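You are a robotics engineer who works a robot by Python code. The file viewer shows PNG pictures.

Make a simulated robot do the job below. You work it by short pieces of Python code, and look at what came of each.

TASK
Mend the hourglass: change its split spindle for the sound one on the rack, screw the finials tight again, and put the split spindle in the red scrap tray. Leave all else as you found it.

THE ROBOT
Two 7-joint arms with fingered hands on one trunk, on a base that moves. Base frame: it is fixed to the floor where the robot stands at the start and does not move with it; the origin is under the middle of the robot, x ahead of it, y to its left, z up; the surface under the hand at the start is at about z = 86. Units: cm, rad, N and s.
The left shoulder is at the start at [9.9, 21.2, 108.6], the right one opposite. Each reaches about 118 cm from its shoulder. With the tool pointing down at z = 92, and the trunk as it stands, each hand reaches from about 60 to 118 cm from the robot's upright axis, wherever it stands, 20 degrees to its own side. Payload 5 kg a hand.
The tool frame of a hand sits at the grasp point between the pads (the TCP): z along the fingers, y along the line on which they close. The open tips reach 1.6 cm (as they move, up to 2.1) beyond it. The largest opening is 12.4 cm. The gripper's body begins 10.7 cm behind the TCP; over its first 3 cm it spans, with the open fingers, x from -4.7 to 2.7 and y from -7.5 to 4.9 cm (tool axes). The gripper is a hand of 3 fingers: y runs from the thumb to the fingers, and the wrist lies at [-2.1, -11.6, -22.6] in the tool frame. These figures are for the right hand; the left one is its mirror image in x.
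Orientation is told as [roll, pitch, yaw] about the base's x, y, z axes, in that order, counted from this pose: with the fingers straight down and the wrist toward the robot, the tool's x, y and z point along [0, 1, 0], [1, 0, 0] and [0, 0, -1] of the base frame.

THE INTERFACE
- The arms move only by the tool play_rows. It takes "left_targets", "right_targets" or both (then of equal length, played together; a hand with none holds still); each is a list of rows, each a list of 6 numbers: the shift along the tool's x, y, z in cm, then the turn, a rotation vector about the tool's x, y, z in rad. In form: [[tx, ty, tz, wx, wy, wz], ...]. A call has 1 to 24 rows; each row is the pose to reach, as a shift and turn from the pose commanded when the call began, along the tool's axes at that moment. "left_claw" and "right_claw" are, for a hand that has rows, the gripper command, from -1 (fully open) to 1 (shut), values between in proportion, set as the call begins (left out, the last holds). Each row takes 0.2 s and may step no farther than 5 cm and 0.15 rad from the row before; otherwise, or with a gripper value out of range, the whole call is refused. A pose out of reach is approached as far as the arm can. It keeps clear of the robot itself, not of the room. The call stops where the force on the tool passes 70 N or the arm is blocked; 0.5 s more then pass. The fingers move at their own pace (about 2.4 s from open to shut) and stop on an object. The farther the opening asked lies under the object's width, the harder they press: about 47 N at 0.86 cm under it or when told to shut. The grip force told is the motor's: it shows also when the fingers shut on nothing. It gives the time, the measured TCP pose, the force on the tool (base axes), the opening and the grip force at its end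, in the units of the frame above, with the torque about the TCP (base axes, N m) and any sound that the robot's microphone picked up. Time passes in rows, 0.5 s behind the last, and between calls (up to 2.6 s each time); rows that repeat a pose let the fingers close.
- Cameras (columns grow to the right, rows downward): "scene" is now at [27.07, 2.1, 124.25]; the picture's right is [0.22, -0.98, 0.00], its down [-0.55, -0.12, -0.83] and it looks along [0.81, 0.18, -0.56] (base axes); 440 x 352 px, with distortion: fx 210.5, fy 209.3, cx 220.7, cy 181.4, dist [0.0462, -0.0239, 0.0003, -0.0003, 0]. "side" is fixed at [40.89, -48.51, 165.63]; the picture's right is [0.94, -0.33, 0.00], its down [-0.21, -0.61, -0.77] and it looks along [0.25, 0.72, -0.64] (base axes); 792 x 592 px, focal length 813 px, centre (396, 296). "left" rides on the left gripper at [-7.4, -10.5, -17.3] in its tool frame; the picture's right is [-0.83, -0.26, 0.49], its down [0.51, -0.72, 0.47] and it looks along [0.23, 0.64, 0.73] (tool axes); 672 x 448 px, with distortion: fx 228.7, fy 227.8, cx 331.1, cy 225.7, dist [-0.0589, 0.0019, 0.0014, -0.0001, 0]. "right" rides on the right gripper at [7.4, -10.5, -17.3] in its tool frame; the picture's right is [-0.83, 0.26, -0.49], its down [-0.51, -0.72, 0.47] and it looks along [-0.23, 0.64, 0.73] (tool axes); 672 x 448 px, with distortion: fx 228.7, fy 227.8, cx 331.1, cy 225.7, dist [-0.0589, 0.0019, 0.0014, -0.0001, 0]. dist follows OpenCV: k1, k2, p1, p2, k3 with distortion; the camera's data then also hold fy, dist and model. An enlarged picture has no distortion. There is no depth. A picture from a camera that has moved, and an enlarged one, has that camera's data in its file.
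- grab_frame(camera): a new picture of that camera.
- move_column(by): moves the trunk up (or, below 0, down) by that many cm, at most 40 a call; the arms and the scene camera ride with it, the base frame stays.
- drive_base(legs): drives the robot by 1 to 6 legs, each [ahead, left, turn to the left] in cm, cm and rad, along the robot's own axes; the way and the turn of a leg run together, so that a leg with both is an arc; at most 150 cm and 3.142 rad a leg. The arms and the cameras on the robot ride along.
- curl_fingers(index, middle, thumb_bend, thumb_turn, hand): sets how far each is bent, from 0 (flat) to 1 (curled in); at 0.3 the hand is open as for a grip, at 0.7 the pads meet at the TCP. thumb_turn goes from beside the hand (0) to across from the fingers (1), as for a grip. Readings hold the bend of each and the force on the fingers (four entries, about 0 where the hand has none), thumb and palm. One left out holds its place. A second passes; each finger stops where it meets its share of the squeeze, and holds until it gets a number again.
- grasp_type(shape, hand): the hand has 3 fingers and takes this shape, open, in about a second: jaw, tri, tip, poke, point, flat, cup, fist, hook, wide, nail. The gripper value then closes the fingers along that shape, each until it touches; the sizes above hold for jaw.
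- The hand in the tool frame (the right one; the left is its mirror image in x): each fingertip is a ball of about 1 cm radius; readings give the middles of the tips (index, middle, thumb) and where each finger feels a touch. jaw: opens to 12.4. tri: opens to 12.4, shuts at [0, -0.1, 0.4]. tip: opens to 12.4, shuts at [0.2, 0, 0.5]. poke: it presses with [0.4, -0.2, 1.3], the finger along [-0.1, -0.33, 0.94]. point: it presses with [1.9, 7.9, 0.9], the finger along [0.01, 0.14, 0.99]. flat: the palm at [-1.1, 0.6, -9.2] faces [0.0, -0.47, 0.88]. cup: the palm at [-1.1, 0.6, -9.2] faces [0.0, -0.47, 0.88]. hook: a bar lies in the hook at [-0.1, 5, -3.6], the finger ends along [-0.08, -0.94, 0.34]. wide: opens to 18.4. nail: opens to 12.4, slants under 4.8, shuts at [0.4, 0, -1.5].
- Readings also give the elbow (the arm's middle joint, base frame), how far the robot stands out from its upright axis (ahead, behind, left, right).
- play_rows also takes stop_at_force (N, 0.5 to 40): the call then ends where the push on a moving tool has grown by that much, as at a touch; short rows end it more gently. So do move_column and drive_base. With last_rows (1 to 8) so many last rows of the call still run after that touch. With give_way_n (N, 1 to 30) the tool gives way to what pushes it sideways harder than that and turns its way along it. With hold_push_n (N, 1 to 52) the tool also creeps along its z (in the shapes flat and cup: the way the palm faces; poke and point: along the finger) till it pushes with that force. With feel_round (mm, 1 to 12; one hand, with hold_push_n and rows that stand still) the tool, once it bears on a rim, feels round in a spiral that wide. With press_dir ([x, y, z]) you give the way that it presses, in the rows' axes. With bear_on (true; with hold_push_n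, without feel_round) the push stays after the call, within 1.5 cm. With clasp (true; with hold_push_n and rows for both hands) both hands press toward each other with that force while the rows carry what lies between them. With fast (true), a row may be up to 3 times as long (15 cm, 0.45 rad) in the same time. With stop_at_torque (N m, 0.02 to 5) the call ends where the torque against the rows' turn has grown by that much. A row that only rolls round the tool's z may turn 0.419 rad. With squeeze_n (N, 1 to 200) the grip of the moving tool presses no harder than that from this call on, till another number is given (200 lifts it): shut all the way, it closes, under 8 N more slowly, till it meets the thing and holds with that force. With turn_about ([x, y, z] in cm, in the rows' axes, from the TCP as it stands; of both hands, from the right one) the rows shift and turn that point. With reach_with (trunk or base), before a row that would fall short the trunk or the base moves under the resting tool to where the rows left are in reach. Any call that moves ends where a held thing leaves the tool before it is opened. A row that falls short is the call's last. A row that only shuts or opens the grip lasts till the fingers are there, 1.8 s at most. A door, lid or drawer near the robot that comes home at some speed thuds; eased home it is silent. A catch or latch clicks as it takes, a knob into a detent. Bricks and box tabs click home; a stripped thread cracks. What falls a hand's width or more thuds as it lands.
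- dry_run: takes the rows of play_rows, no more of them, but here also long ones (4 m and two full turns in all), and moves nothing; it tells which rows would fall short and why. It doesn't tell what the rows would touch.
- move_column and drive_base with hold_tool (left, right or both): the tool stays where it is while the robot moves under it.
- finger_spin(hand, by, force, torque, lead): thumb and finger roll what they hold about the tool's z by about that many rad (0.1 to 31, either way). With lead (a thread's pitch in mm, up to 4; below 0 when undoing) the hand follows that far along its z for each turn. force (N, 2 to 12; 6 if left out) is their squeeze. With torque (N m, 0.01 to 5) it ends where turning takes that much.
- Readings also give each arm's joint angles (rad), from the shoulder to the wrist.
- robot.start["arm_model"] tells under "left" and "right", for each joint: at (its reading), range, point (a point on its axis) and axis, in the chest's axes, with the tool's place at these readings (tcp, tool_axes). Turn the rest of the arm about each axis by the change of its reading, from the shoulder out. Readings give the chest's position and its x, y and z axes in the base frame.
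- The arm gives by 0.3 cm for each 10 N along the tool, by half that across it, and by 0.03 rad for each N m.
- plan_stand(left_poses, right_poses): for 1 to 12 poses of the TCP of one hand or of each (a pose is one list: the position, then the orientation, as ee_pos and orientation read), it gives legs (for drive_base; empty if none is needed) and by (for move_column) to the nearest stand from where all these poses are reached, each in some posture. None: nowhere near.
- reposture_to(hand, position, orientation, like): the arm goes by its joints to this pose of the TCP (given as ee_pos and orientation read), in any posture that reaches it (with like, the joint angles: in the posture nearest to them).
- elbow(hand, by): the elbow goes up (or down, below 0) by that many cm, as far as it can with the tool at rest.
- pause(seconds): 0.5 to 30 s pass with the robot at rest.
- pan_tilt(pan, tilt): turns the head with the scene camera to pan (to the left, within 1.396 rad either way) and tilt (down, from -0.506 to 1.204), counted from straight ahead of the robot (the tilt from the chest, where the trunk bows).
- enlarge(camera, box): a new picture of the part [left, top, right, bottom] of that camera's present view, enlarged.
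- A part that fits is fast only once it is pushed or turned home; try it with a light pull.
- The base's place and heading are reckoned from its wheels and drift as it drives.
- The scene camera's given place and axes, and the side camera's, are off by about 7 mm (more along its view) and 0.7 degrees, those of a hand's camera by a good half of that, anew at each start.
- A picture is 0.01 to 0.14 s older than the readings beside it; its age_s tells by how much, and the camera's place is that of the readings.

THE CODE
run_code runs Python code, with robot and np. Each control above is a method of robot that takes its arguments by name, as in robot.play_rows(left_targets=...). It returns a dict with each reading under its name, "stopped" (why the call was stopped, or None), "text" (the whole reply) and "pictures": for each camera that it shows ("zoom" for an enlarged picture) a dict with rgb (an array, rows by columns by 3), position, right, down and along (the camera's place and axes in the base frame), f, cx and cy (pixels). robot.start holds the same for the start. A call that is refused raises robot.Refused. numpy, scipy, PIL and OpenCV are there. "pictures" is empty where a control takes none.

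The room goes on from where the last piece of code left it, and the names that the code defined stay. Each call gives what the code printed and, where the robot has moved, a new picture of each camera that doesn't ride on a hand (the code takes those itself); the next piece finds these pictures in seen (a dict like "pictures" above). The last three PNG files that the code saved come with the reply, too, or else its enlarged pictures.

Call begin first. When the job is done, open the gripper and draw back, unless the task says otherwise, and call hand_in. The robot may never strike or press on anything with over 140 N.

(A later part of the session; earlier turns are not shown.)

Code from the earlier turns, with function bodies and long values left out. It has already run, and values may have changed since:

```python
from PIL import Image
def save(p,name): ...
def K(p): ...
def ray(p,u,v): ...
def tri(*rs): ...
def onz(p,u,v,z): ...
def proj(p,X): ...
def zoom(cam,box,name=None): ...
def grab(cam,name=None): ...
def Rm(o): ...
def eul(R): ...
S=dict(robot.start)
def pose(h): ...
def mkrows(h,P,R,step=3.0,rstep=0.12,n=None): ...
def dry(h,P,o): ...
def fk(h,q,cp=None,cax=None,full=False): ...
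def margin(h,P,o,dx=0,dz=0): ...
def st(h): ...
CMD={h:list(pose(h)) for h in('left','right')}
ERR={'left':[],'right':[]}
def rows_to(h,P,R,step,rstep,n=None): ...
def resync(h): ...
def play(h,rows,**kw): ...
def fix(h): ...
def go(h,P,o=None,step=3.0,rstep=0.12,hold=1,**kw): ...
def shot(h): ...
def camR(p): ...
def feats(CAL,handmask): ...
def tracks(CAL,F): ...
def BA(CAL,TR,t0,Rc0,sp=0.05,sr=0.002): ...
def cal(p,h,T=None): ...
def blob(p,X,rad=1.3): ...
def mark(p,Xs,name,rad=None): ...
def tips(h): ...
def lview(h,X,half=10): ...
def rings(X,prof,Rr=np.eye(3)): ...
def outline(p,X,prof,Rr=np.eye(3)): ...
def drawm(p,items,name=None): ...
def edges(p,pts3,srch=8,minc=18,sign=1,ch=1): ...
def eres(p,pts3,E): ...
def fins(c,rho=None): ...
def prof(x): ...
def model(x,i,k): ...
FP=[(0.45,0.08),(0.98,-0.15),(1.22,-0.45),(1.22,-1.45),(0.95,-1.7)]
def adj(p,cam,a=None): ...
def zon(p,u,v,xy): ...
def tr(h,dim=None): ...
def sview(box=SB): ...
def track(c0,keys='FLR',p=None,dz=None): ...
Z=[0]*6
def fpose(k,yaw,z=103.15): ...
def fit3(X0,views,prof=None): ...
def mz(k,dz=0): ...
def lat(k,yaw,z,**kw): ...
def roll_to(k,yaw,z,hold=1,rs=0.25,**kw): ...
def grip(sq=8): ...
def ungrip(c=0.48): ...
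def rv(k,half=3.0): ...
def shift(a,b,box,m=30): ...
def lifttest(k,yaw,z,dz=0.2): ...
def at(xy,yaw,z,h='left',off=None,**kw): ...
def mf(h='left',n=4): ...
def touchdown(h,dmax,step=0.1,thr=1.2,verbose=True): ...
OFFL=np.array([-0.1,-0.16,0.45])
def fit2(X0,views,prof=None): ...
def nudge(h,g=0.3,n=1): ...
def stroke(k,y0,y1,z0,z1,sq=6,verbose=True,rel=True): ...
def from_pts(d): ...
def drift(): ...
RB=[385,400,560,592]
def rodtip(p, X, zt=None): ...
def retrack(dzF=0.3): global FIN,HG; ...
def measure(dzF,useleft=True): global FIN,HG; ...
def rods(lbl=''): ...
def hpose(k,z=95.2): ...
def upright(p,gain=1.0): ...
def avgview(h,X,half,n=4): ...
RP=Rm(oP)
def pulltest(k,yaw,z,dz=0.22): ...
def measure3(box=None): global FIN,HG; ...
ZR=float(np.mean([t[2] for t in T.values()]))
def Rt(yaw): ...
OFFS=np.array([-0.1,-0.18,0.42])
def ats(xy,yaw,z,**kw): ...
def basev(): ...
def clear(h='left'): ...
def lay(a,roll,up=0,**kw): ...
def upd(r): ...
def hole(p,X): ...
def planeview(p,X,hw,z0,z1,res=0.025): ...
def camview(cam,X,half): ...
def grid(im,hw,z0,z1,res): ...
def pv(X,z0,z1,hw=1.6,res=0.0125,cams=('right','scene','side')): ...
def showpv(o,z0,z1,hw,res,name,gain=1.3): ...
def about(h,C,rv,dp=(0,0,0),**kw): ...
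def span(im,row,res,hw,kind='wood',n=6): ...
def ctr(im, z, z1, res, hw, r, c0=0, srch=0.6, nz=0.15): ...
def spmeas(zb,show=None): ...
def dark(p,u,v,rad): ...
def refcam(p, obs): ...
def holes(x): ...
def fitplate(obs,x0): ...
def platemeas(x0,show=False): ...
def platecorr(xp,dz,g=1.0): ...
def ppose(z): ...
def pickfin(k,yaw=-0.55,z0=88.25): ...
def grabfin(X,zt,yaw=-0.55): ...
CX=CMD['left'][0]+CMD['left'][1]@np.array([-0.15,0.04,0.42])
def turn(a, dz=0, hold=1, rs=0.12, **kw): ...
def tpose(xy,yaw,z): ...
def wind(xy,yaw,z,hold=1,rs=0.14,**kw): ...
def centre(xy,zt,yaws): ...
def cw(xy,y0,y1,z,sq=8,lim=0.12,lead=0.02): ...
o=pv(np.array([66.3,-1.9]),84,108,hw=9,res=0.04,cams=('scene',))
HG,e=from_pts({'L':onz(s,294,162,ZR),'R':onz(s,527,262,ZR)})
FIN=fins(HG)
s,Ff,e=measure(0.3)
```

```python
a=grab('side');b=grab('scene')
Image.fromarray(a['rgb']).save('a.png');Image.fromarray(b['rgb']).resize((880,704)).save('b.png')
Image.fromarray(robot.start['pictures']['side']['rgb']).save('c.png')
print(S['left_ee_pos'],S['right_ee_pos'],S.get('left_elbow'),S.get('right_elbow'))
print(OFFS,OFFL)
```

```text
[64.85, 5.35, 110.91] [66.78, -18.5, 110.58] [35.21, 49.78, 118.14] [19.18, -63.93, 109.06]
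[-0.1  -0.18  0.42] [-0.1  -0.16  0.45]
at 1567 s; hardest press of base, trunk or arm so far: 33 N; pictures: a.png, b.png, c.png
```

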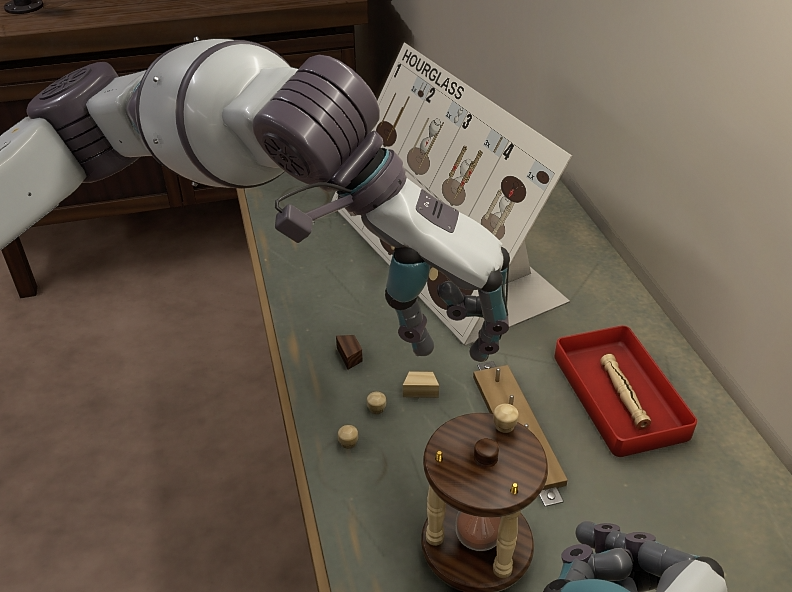

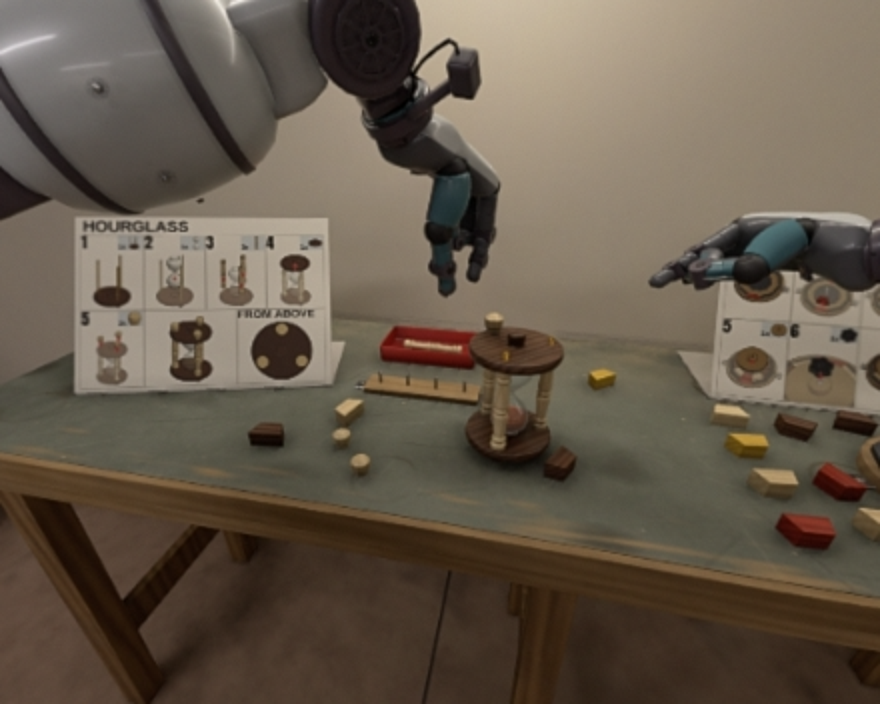

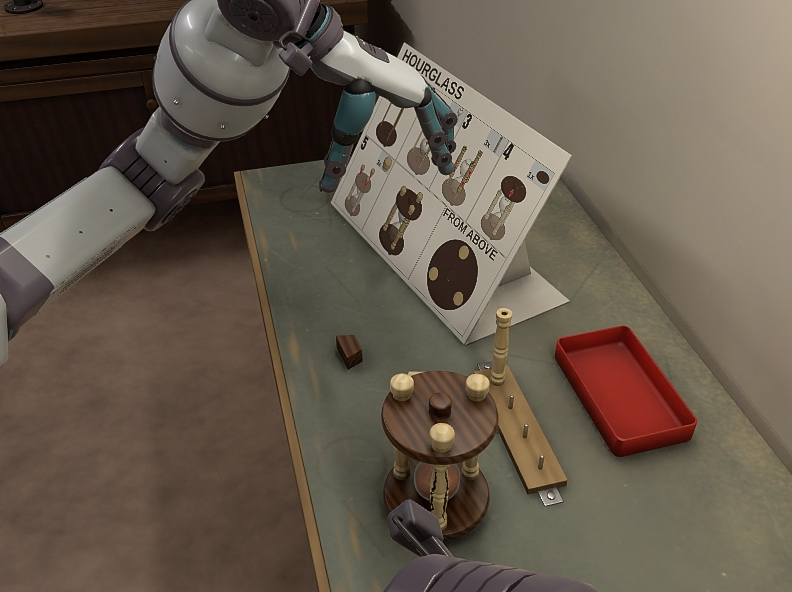

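```python
def ltips(r=None,h='left'):
    r=r or S;p,R=pose(h);ft=r[h+'_fingertips']
    return np.array(ft)
print('tip',S['left_fingertips'])
for c in (0.52,0.6):
    r=play('left',[Z]*4,left_claw=c);print('tip',c,r['left_fingertips'],r['left_opening'] if 'left_opening' in r else [k for k in r])
upd(robot.grasp_type(shape='tri',hand='left'))
for c in (0.3,0.48,0.55,0.62,0.7,0.55):
    r=play('left',[Z]*8,left_claw=c);print('tri',c,r['left_fingertips'],r.get('left_opening'))
a=zoom('side',[330,170,600,420]);b=zoom('scene',[180,30,290,170])
```

```text
tip [[-0.09, 2.69, 0.58], [1.38, -0.36, -5.68], [-0.01, -2.7, 0.4]]
tip 0.52 [[-0.14, 2.56, 0.69], [1.38, -0.36, -5.68], [-0.03, -2.6, 0.4]] ['stopped', 'text', 'clock', 'left_ee_pos', 'left_orientation', 'left_wrist_force', 'left_mean force', 'left_ft_torque', 'left_gripper_width', 'left_finger_force', 'left_shape', 'left_bend', 'left_finger forces', 'left_fingertips', 'left_joint angles', 'left_elbow', 'right_ee_pos', 'right_orientation', 'right_wrist_force', 'right_mean force', 'right_ft_torque', 'right_gripper_width', 'right_finger_force', 'right_shape', 'right_bend', 'right_finger forces', 'right_fingertips', 'right_joint angles', 'right_elbow', "left joints allow a turn about the tool's z of", 'trunk travel left (down, up)', 'robot x, y, heading', 'stands out', 'chest position', 'chest axes', 'head pan, tilt', 'hardest press of base, trunk or arm so far', 'pictures']
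tip 0.6 [[-0.2, 2.19, 0.66], [1.33, -0.4, -5.58], [-0.03, -2.44, 0.39]] ['stopped', 'text', 'clock', 'left_ee_pos', 'left_orientation', 'left_wrist_force', 'left_mean force', 'left_ft_torque', 'left_gripper_width', 'left_finger_force', 'left_shape', 'left_bend', 'left_finger forces', 'left_fingertips', 'left_joint angles', 'left_elbow', 'right_ee_pos', 'right_orientation', 'right_wrist_force', 'right_mean force', 'right_ft_torque', 'right_gripper_width', 'right_finger_force', 'right_shape', 'right_bend', 'right_finger forces', 'right_fingertips', 'right_joint angles', 'right_elbow', "left joints allow a turn about the tool's z of", 'trunk travel left (down, up)', 'robot x, y, heading', 'stands out', 'chest position', 'chest axes', 'head pan, tilt', 'hardest press of base, trunk or arm so far', 'pictures']
tri 0.3 [[-1.22, 3.02, 0.51], [1.23, 3.16, 0.55], [0.0, -3.3, 0.36]] None
tri 0.48 [[-1.21, 2.63, 0.51], [1.23, 2.66, 0.54], [0.0, -2.67, 0.32]] None
tri 0.55 [[-1.18, 2.35, 0.51], [1.28, 2.35, 0.51], [0.0, -2.52, 0.29]] None
tri 0.62 [[-1.18, 2.02, 0.46], [1.24, 2.12, 0.54], [-0.02, -2.31, 0.23]] None
tri 0.7 [[-1.15, 1.95, 0.48], [1.2, 1.93, 0.46], [0.02, -2.09, 0.4]] None
tri 0.55 [[-1.22, 2.35, 0.51], [1.23, 2.31, 0.47], [-0.01, -2.37, 0.38]] None
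at 1584 s; hardest press of base, trunk or arm so far: 33 N; pictures: scene, side, 1758_zoom.png, 1759_zoom.png
```

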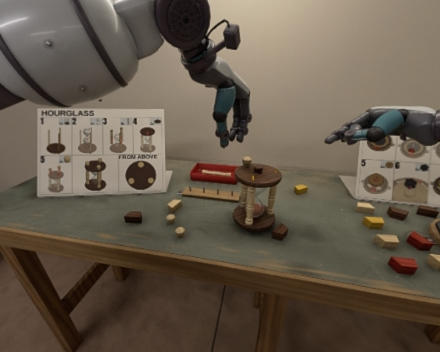

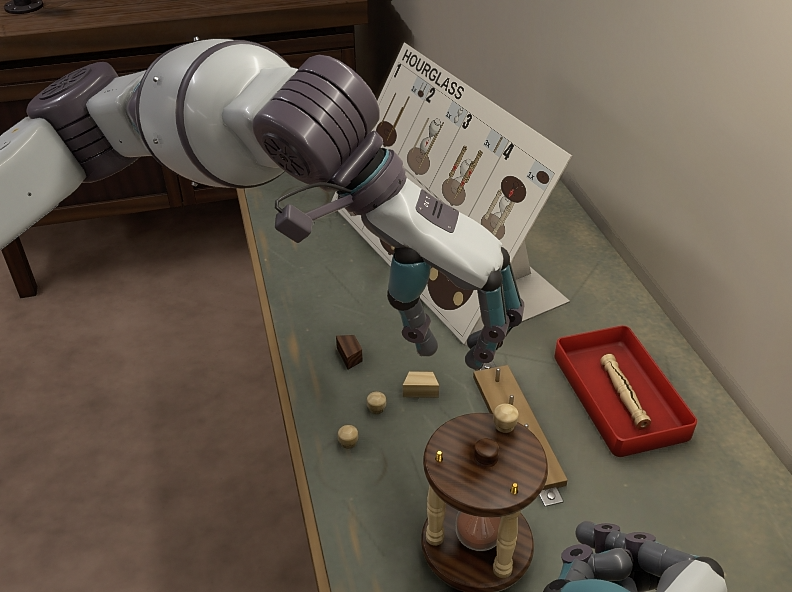

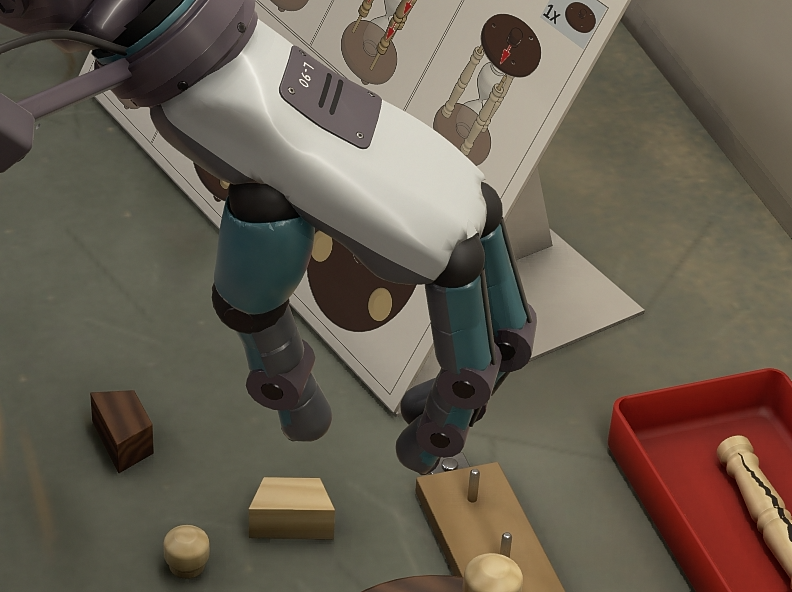

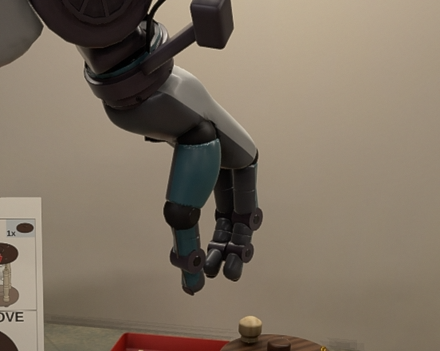

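```python
print(S['chest position'])
play('left',[Z]*2,left_claw=0.42)
go('right',ppose(108)+[0,-4,0],RP,hold=2);nudge('right',0.4)
go('right',ppose(106),RP,step=1.5,hold=2);nudge('right',0.4)
r=go('right',ppose(104.9),RP,step=0.5,hold=2);nudge('right',0.4);print(ERR['right'][-1],r['right_fingertips'],r['right_elbow'])
s=sview(RB);b=zoom('scene',[210,130,300,240])
```

```text
[-4.13, -0.05, 110.62]
[ 0.069  0.106 -0.053 -0.002  0.001 -0.002] [[0.42, 0.08, 0.46], [-1.33, -0.43, -5.69], [0.89, -0.41, -4.92]] [27.3, -58.77, 107.72]
at 1589 s; hardest press of base, trunk or arm so far: 33 N; pictures: scene, side, 1765_zoom.png, 1766_zoom.png
```

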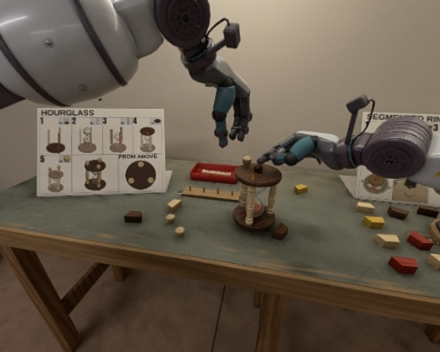

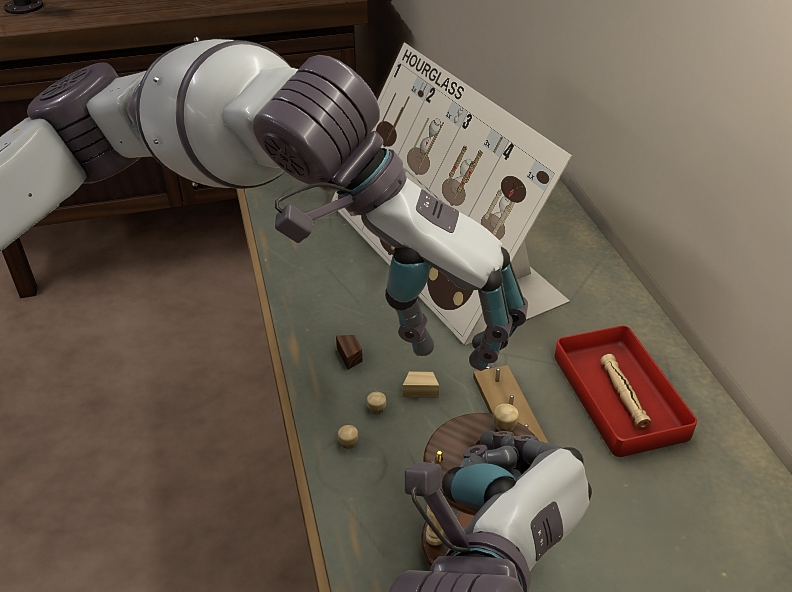

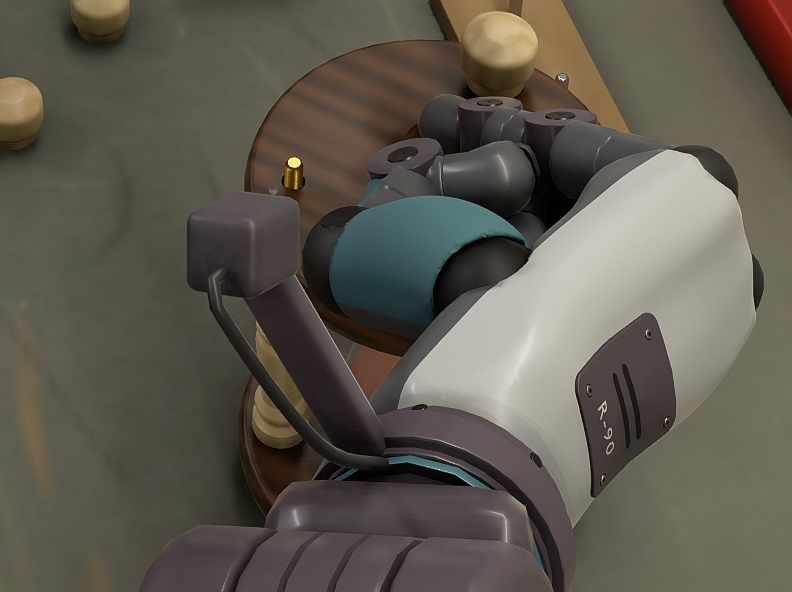

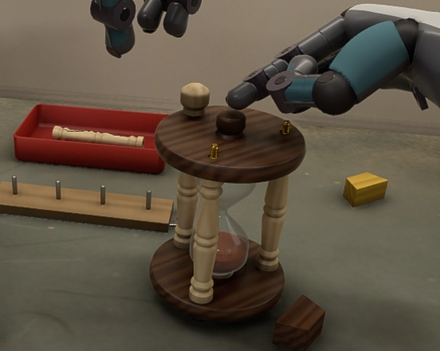

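```python
touchdown('right',1.6,0.15,thr=8)
OFFS_tip=OFFS.copy();OFFS=np.array([0.0,0.11,0.42])
s=sview(RB);Ff=fit2(FIN['F']+[0,0,0.3],[s]);print(Ff,rodtip(s,FIN['L']),FIN['L'])
ats(Ff,-0.5,107,hold=2);nudge('left',0.4)
X,vs=centre(Ff,104.23,[-1.0,-0.5,0.0])
Image.fromarray(np.hstack([drawm(p,[(X,FP)])[:,150:520] for p in vs])).save('a.png')
print(mf('right'),S['chest position'])
```

```text
104.6 [ 0.1   0.25 -0.26] | 104.45 [0.37 0.4  1.45] | 104.3 [0.8  0.78 4.36] | 104.15 [1.44 0.56 6.23] | 104.0 [1.53 1.3  9.26] | touch
[ 69.418   0.836 104.232] [ 61.587  -0.771 102.464] [ 61.585  -0.773 103.932]
centre [ 69.387   0.924 104.23 ] [array([69.376,  0.908]), array([69.3  ,  1.033]), array([69.449,  0.981])]
[-2.54 -0.52  9.61] [-4.39, 0.08, 111.44]
at 1604 s; hardest press of base, trunk or arm so far: 33 N; pictures: scene, side, a.png
```

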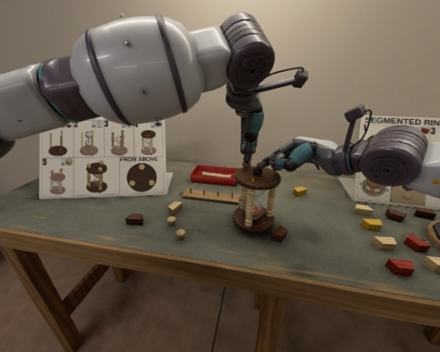

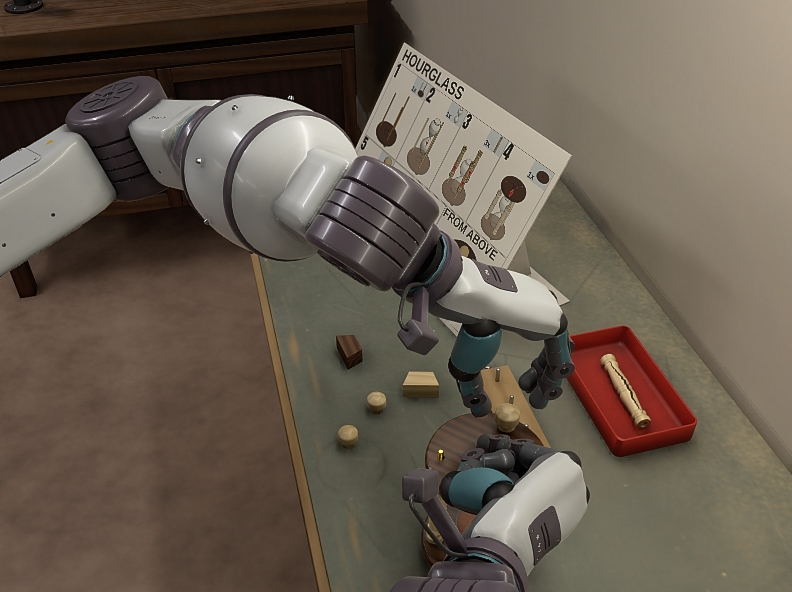

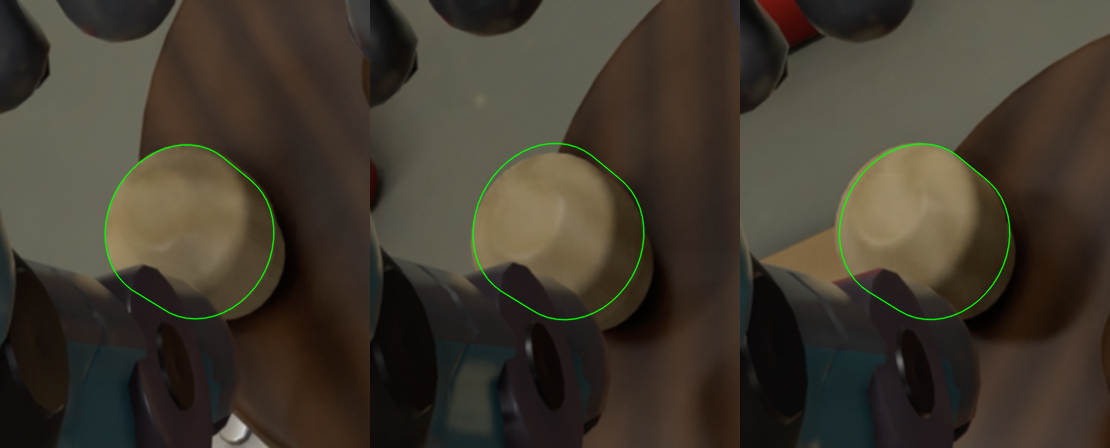

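```python
def circ(r=None):
    r=r or S;T=np.array(r['left_fingertips']);A=2*(T[1:,:2]-T[0,:2]);b=(T[1:,:2]**2).sum(1)-(T[0,:2]**2).sum()
    c=np.linalg.solve(A,b);rad=np.linalg.norm(T[0,:2]-c);p,R=pose('left');return p+R@np.r_[c,T[:,2].mean()],c,rad
s=sview(RB);Ff=fit2(FIN['F']+[0,0,0.3],[s]);print(Ff,rodtip(s,FIN['L']))
XF=(Ff+X)/2
wind(XF,0.0,105.5,hold=2);nudge('left',0.3)
r=wind(XF,0.0,104.4,hold=3);print(r.get('left_mean force'));r=wind(XF,0.0,103.42,hold=3);print(r.get('left_mean force'),ERR['left'][-1],r.get('left_touch'))
r=grip(6);print(r.get('left_touch'),r['left_finger forces'],r.get('left_mean force'),r.get('right_mean force'),circ(r),XF)
s=sview(RB);b=lview('left',XF-[0,0,0.8],4)
```

```text
[ 69.312   0.43  104.232] [ 61.811  -0.634 102.464]
[-0.12, -0.06, -0.24]
[-0.06, -0.08, 0.11] [ 0.102 -0.067  0.056  0.002 -0.003 -0.003] None
[[-0.61, 1.01, 0.56], [0.79, 1.27, 0.56], [0.23, -1.09, 0.37]] [2.6, 4.9, 0.0, 0.0, 5.4, 0.0] [0.01, 0.0, 0.33] [0.56, -0.03, 5.73] (array([ 69.374,   0.91 , 103.236]), array([0.29 , 0.098]), np.float64(2.024479195205)) [ 69.349   0.677 104.231]
at 1611 s; hardest press of base, trunk or arm so far: 33 N; pictures: scene, side, 1787_zoom.png, 1793_zoom.png, 1795_zoom.png
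```

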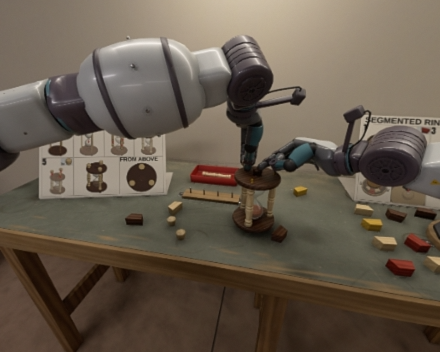

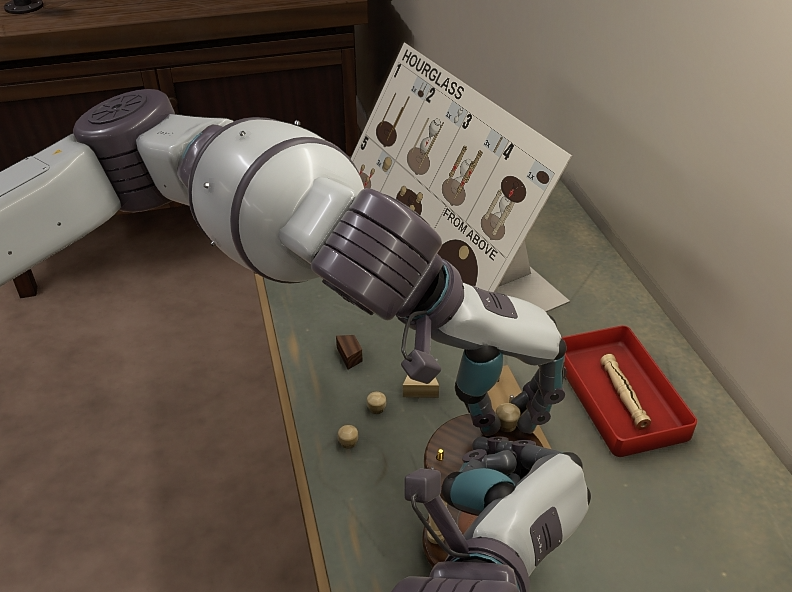

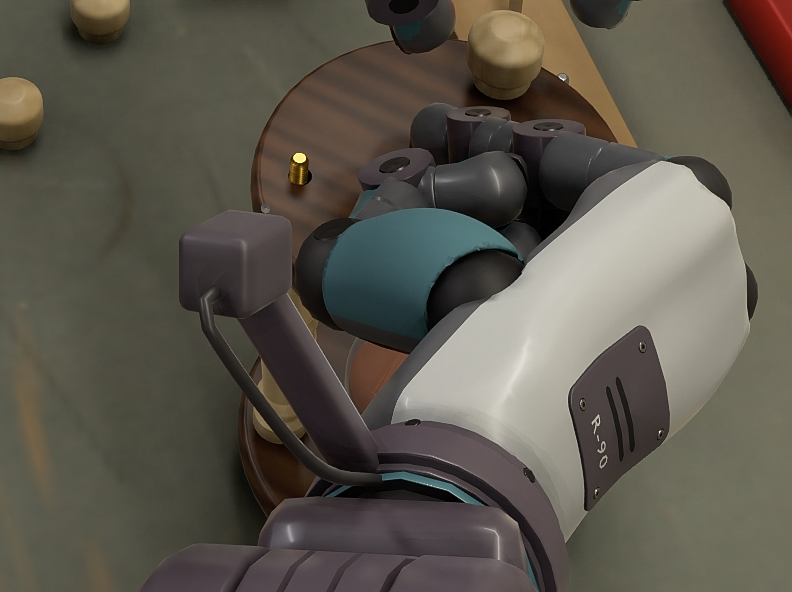

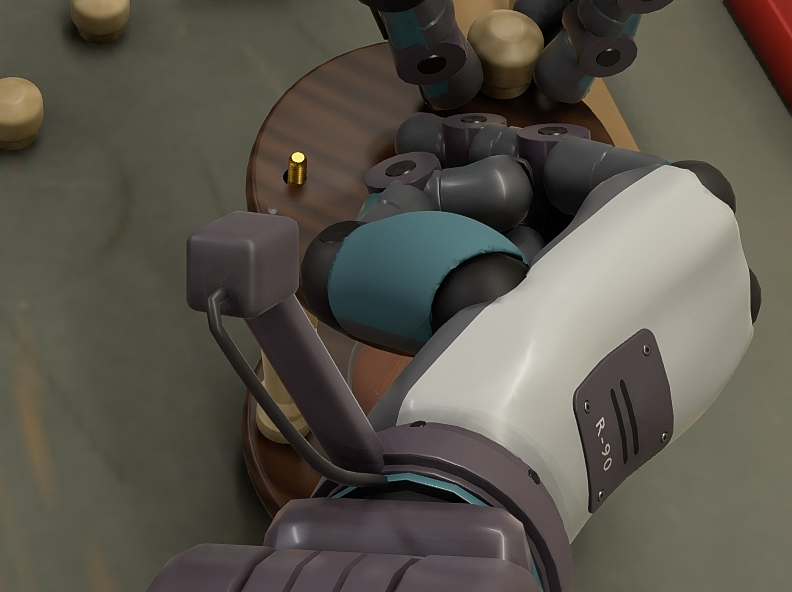

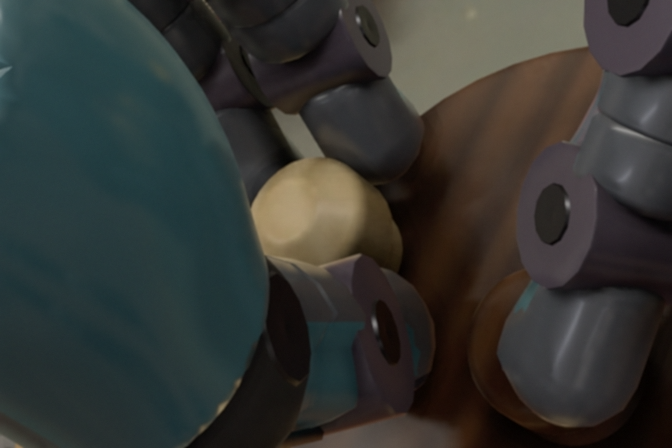

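```python
def twist(a,lim=0.13,dz=None,hold=2):
    global CX
    Xc,c,rad=circ();P,R=CMD['left'];CX=P+R@np.r_[c,0.42]
    r=turn(a,0.02*a if dz is None else dz,hold=hold,rs=0.14,stop_at_torque=lim)
    X2,c2,rad2=circ(r)
    print('c',c.round(2),'->',c2.round(2),round(rad2,2),'X',X2.round(2),'F',r.get('left_mean force'),'Tz',r['left_ft_torque'][2],'yaw',r['left_orientation'][2],'ff',r['left_finger forces'],'RF',r.get('right_mean force'),'chest',r['chest position'][2])
    return r,X2
r,X2=twist(-1.0)
s=sview(RB);b=lview('left',XF-[0,0,0.8],4)
```

```text
c [0.29 0.1 ] -> [0.23 0.15] 2.01 X [ 69.37   0.78 103.4 ] F [0.27, -0.46, 1.53] Tz 0.01 yaw -0.998 ff [2.6, 6.4, 0.0, 0.0, 7.2, 0.0] RF [1.34, 0.78, 6.06] chest 111.79
at 1614 s; hardest press of base, trunk or arm so far: 33 N; pictures: scene, side, 1798_zoom.png, 1800_zoom.png
```

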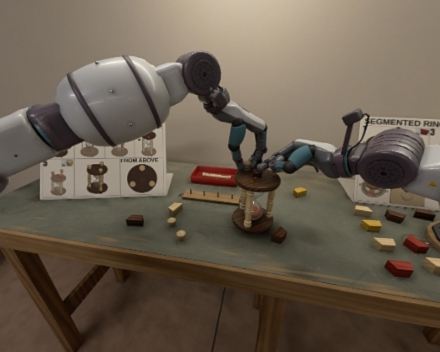

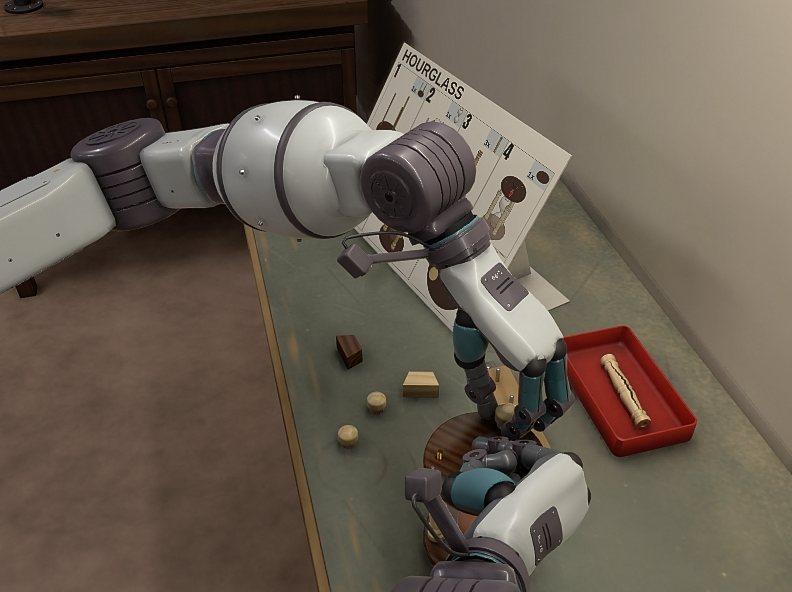

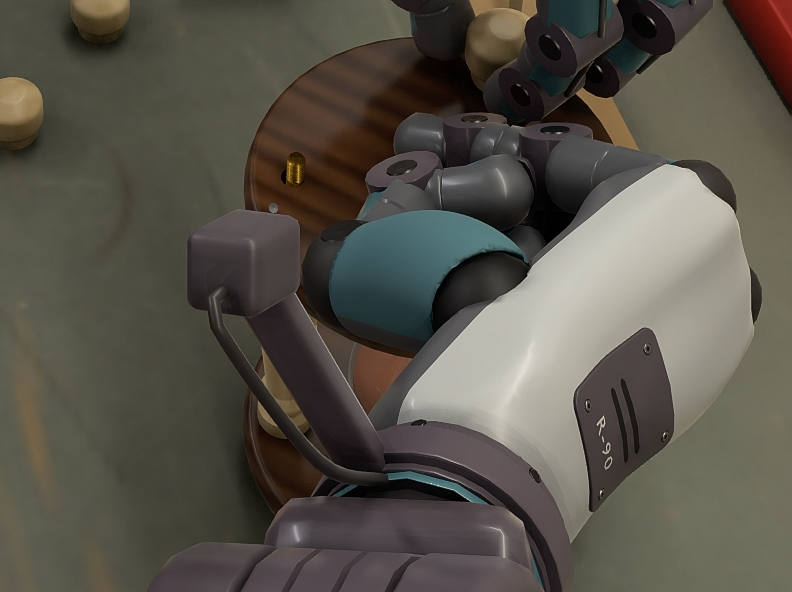

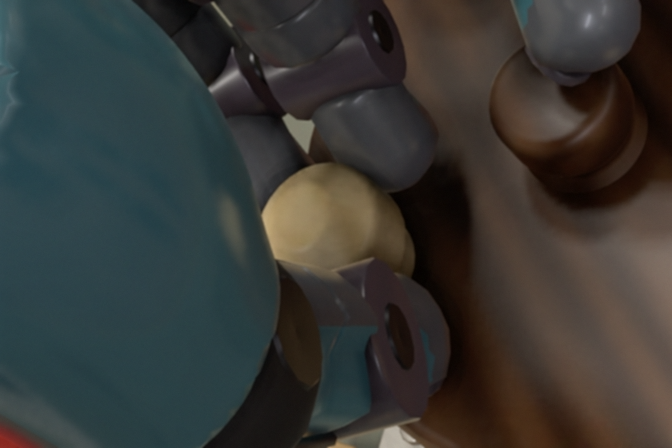

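```python
def strokes(n,y0,y1,z,sq=6,lim=0.13,press=True,op=0.47):
    global XF,TOT
    for i in range(n):
        play('left',[Z]*3,left_claw=op)
        wind(XF,y0,z,hold=1,rs=0.149);nudge('left',0.15)
        if press:
            f=S.get('right_mean force') or S['right_wrist_force']
            if f[2]<5:
                P=CMD['right'][0]-[0,0,0.12];r=play('right',rows_to('right',P,CMD['right'][1],1,1,1)*3);print('repress',r.get('right_mean force'))
        r=grip(sq);Xc,c,rad=circ(r)
        if np.linalg.norm(c-OFFS[:2])>0.55 or not 1.85<rad<2.2 or min(np.array(r['left_finger forces'])[[0,1,4]])<0.3:
            print('bad grip',Xc,c,rad,r['left_finger forces']);return None
        r,X2=twist(y1-y0,lim)
        TOT+=y0-r['left_orientation'][2];z-=0.02*(y0-y1)
        Xn=(Xc+X2)/2
        if np.linalg.norm(Xn[:2]-XF[:2])>0.5: print('moved',Xn,XF);return None
        XF=np.r_[XF[:2]*0.3+0.7*Xn[:2],XF[2]]
        if r['stopped']: print('total',TOT);return z
        if np.linalg.norm((r.get('left_mean force') or [0,0,0])[:2])>3: print('side force');return None
    print('total',TOT,'z',z);return z
TOT=1.0;XF=np.array([69.37,0.84,104.2])
z=strokes(4,0.0,-1.0,103.42)
s=sview(RB);b=zoom('scene',[210,130,300,240])
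```

```text
c [0.33 0.37] -> [0.19 0.45] 1.86 X [ 69.65   0.92 103.59] F [-0.69, 0.24, 0.32] Tz 0.01 yaw -0.999 ff [0.8, 2.6, 0.0, 0.0, 2.5, 0.0] RF [-0.31, -0.11, 10.03] chest 111.73
c [0.1  0.02] -> [0.39 0.1 ] 1.92 X [ 69.83   1.11 103.32] F [0.27, 0.74, 0.33] Tz 0.03 yaw -1.0 ff [0.9, 4.8, 0.0, 0.0, 4.9, 0.1] RF [-2.31, -1.48, 2.83] chest 111.7
repress [-1.29, -1.23, 2.4]
bad grip [ 70.306   1.884 103.443] [0.862 0.569] 2.057285106392443 [1.5, 3.4, 0.0, 0.1, 2.8, 0.0]
at 1641 s; hardest press of base, trunk or arm so far: 33 N; pictures: scene, side, 1817_zoom.png, 1818_zoom.png
```

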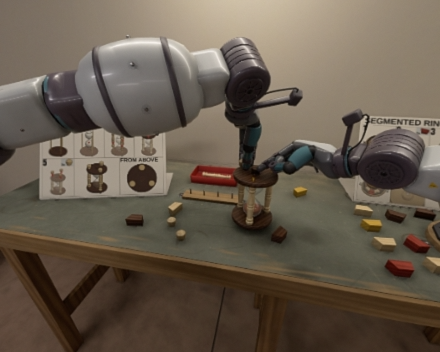

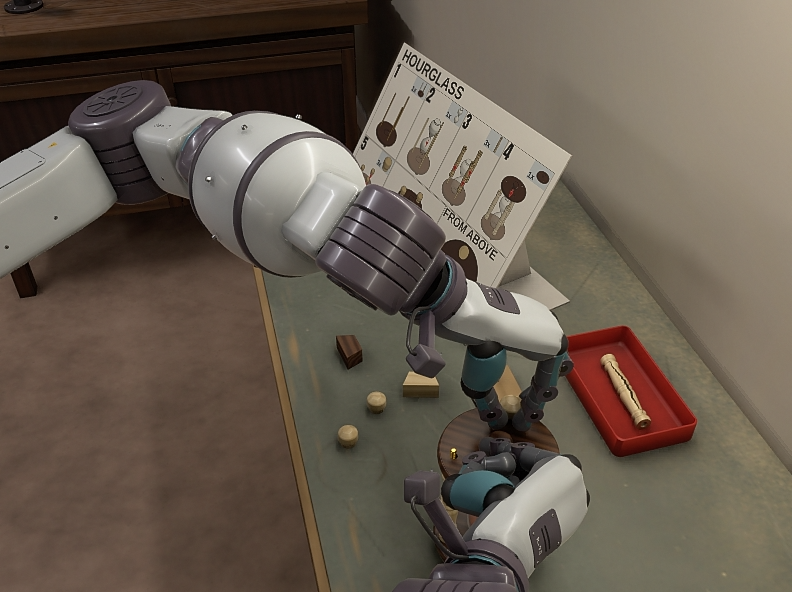

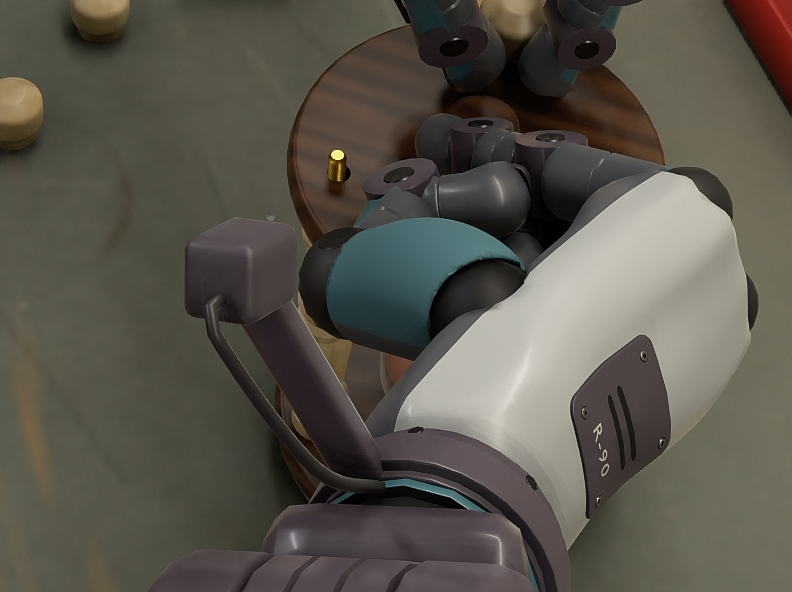

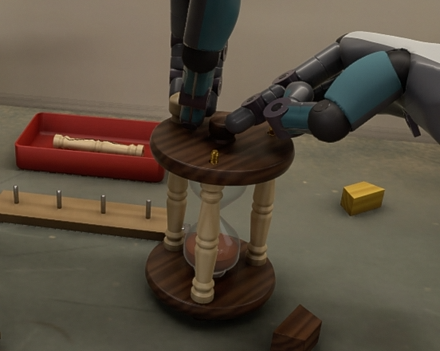

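```python
play('left',[Z]*4,left_claw=0.35)
go('right',CMD['right'][0]+[-0.3,-0.4,0.2],step=0.3,hold=2)
go('right',CMD['right'][0]+[-0.3,-0.6,2.0],step=0.5,hold=1)
go('left',CMD['left'][0]+[0,0,6],step=0.7,hold=1)
go('right',np.array([66.7,-20,111]),RP,hold=1)
print(S['right_elbow'],S['chest position'])
s=sview(RB);b=zoom('scene',[210,130,300,240])
```

```text
[18.56, -64.13, 110.41] [-4.43, -0.0, 112.27]
at 1650 s; hardest press of base, trunk or arm so far: 33 N; pictures: scene, side, 1825_zoom.png, 1826_zoom.png
```

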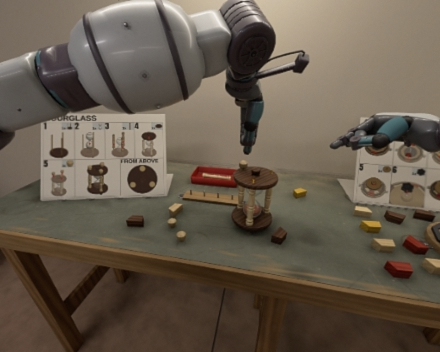

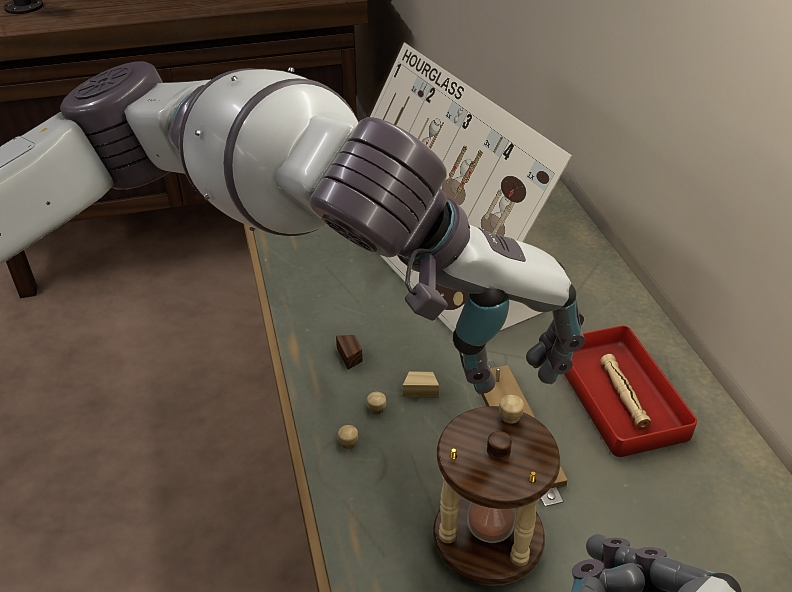

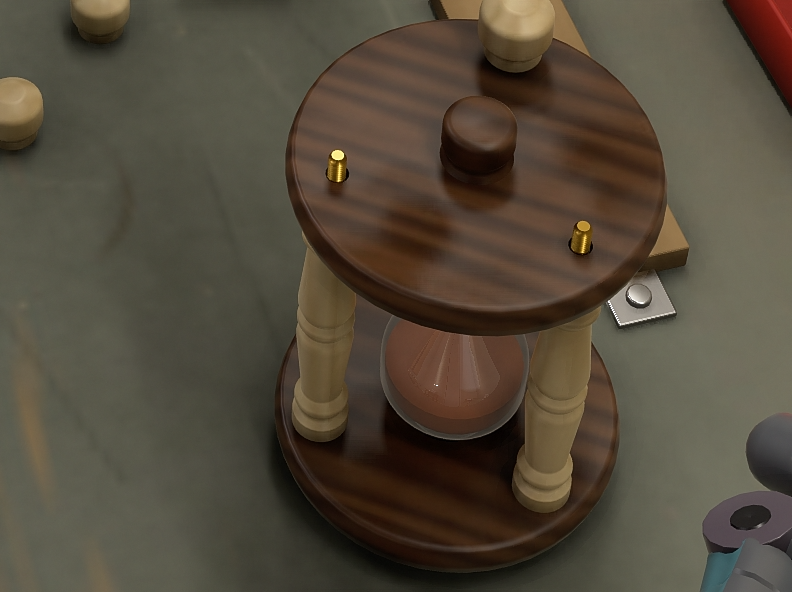

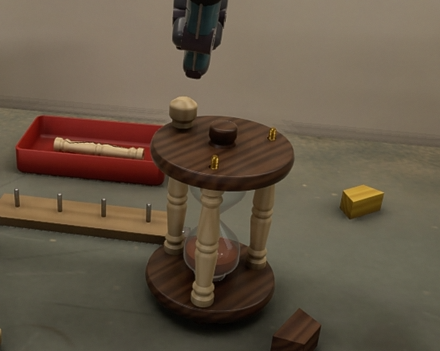

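```python
RB=[385,380,580,592]
HG,e=from_pts({'L':onz(s,338,155,ZR),'R':onz(s,583,226,ZR)}); FIN=fins(HG); print(HG,e)
s,Ff,e=measure(0.27); print(HG,FIN,Ff,e)
p0=adj(robot.start['pictures']['side'],'side')
for u,v in[(528,491),(567,484),(473,371),(551,496),(545,505)]: print(onz(p0,u,v,87.2),onz(p0,u,v,86.2))
o1=pv(FIN['F'],100.5,105.5,hw=2); showpv(o1,100.5,105.5,2,0.0125,'a.png')
```

```text
[67.611 -1.679  0.877] [-0.017  0.014  0.017 -0.014]
[67.571 -1.727  0.875] {'F': array([ 70.537,   1.826, 103.932]), 'L': array([ 63.011,  -0.934, 103.932]), 'R': array([ 69.165,  -6.073, 103.932])} [ 70.516   1.8   104.202] 0.02644416919988779
[74.335  2.17  87.2  ] [74.762  2.818 86.2  ]
[79.107  1.578 87.2  ] [79.595  2.218 86.2  ]
[76.049 22.482 87.2  ] [76.498 23.39  86.2  ]
[76.541  0.661 87.2  ] [76.996  1.289 86.2  ]
[75.312 -0.236 87.2  ] [75.752  0.381 86.2  ]
at 1650 s; hardest press of base, trunk or arm so far: 33 N; pictures: a.png
```

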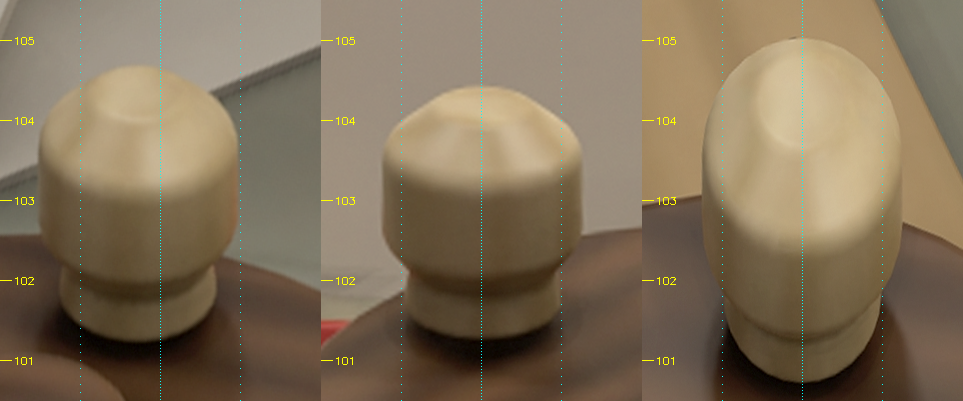

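```python
def meas(rods='LR',finz={}):
    global HG,FIN
    s=sview(RB);d={}
    for k in rods: d[k]=rodtip(s,FIN[k])
    c,e=from_pts(d) if len(d)>1 else (HG,0)
    for k,dz in finz.items(): d[k]=fit2(fins(c)[k]+[0,0,dz],[s])
    c,e=from_pts(d);old=HG.copy()
    if np.abs(e).max()<0.15: HG=c;FIN=fins(HG)
    return s,np.abs(e).max(),HG-old
DOFF=np.array([-0.03,0.05])
def free(k,n,z,a0,a1,sq=6,lim=0.12,op=0.45,rods='LR',finz={},zlead=0.02):
    global TOT,DOFF
    for i in range(n):
        th=HG[2]+{'F':0,'L':2*np.pi/3,'R':-2*np.pi/3}[k];y0=(th+a0+np.pi)%(2*np.pi)-np.pi;y1=y0+a1-a0
        xy=FIN[k][:2]+DOFF
        wind(xy,y0,z,hold=2,rs=0.149);nudge('left',0.2)
        r=grip(sq);Xc,c,rad=circ(r)
        if np.linalg.norm(c-OFFS[:2])>0.55 or not 1.8<rad<2.2 or min(np.array(r['left_finger forces'])[[0,1,4]])<0.3:
            print('bad grip',Xc,c,rad,r['left_finger forces']);play('left',[Z]*3,left_claw=op);return None
        r,X2=twist(y1-y0,lim)
        TOT+=y0-r['left_orientation'][2];z-=zlead*(y0-y1)
        stopped=r['stopped']
        if stopped: return z
        play('left',[Z]*3,left_claw=op)
        s,e,d=meas(rods,finz);print('   HG',HG,'d',d,'e',round(e,2),'off',(Xc[:2]-xy+DOFF).round(2),'TOT',round(TOT,1))
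        if e>0.15 or abs(d[2])>0.1 or np.linalg.norm(d[:2])>0.6: print('moved');return z
    return z
TOT=3.0
ats(FIN['F'],0.2,107,hold=2,left_claw=0.43);nudge('left',0.4);wind(FIN['F'],0.2,105,hold=2);nudge('left',0.3)
z=free('F',3,103.25,-0.68,-1.9)
s=sview(RB)
```

```text
c [-0.08 -0.07] -> [ 0.06 -0.11] 2.02 X [ 70.39   1.95 103.12] F [1.21, 1.12, 1.84] Tz 0.03 yaw -1.026 ff [3.1, 3.6, 0.0, 0.0, 5.5, 0.0] RF [-0.19, -0.1, -0.19] chest 112.55
   HG [67.603 -1.561  0.861] d [ 0.032  0.165 -0.014] e 0.01 off [-0.16  0.04] TOT 4.2
c [ 0.03 -0.02] -> [-0.04  0.04] 1.99 X [ 70.38   1.94 103.18] F [1.57, 1.17, 2.3] Tz 0.03 yaw -1.045 ff [2.3, 5.1, 0.0, 0.0, 5.5, 0.0] RF [0.09, 0.15, 0.03] chest 112.99
   HG [67.662 -1.536  0.857] d [ 0.059  0.025 -0.003] e 0.02 off [-0.26  0.04] TOT 5.4
c [ 0.1  -0.02] -> [0.12 0.05] 2.09 X [ 70.65   1.94 103.02] F [0.83, 0.02, 0.39] Tz 0.03 yaw -1.044 ff [2.0, 4.0, 0.0, 0.1, 5.1, 0.1] RF [0.13, 0.02, 0.11] chest 113.27
   HG [67.779 -1.457  0.831] d [ 0.117  0.079 -0.027] e 0.01 off [-0.16  0.13] TOT 6.7
at 1678 s; hardest press of base, trunk or arm so far: 33 N; pictures: scene, side, 1848_zoom.png, 1854_zoom.png, 1855_zoom.png
```

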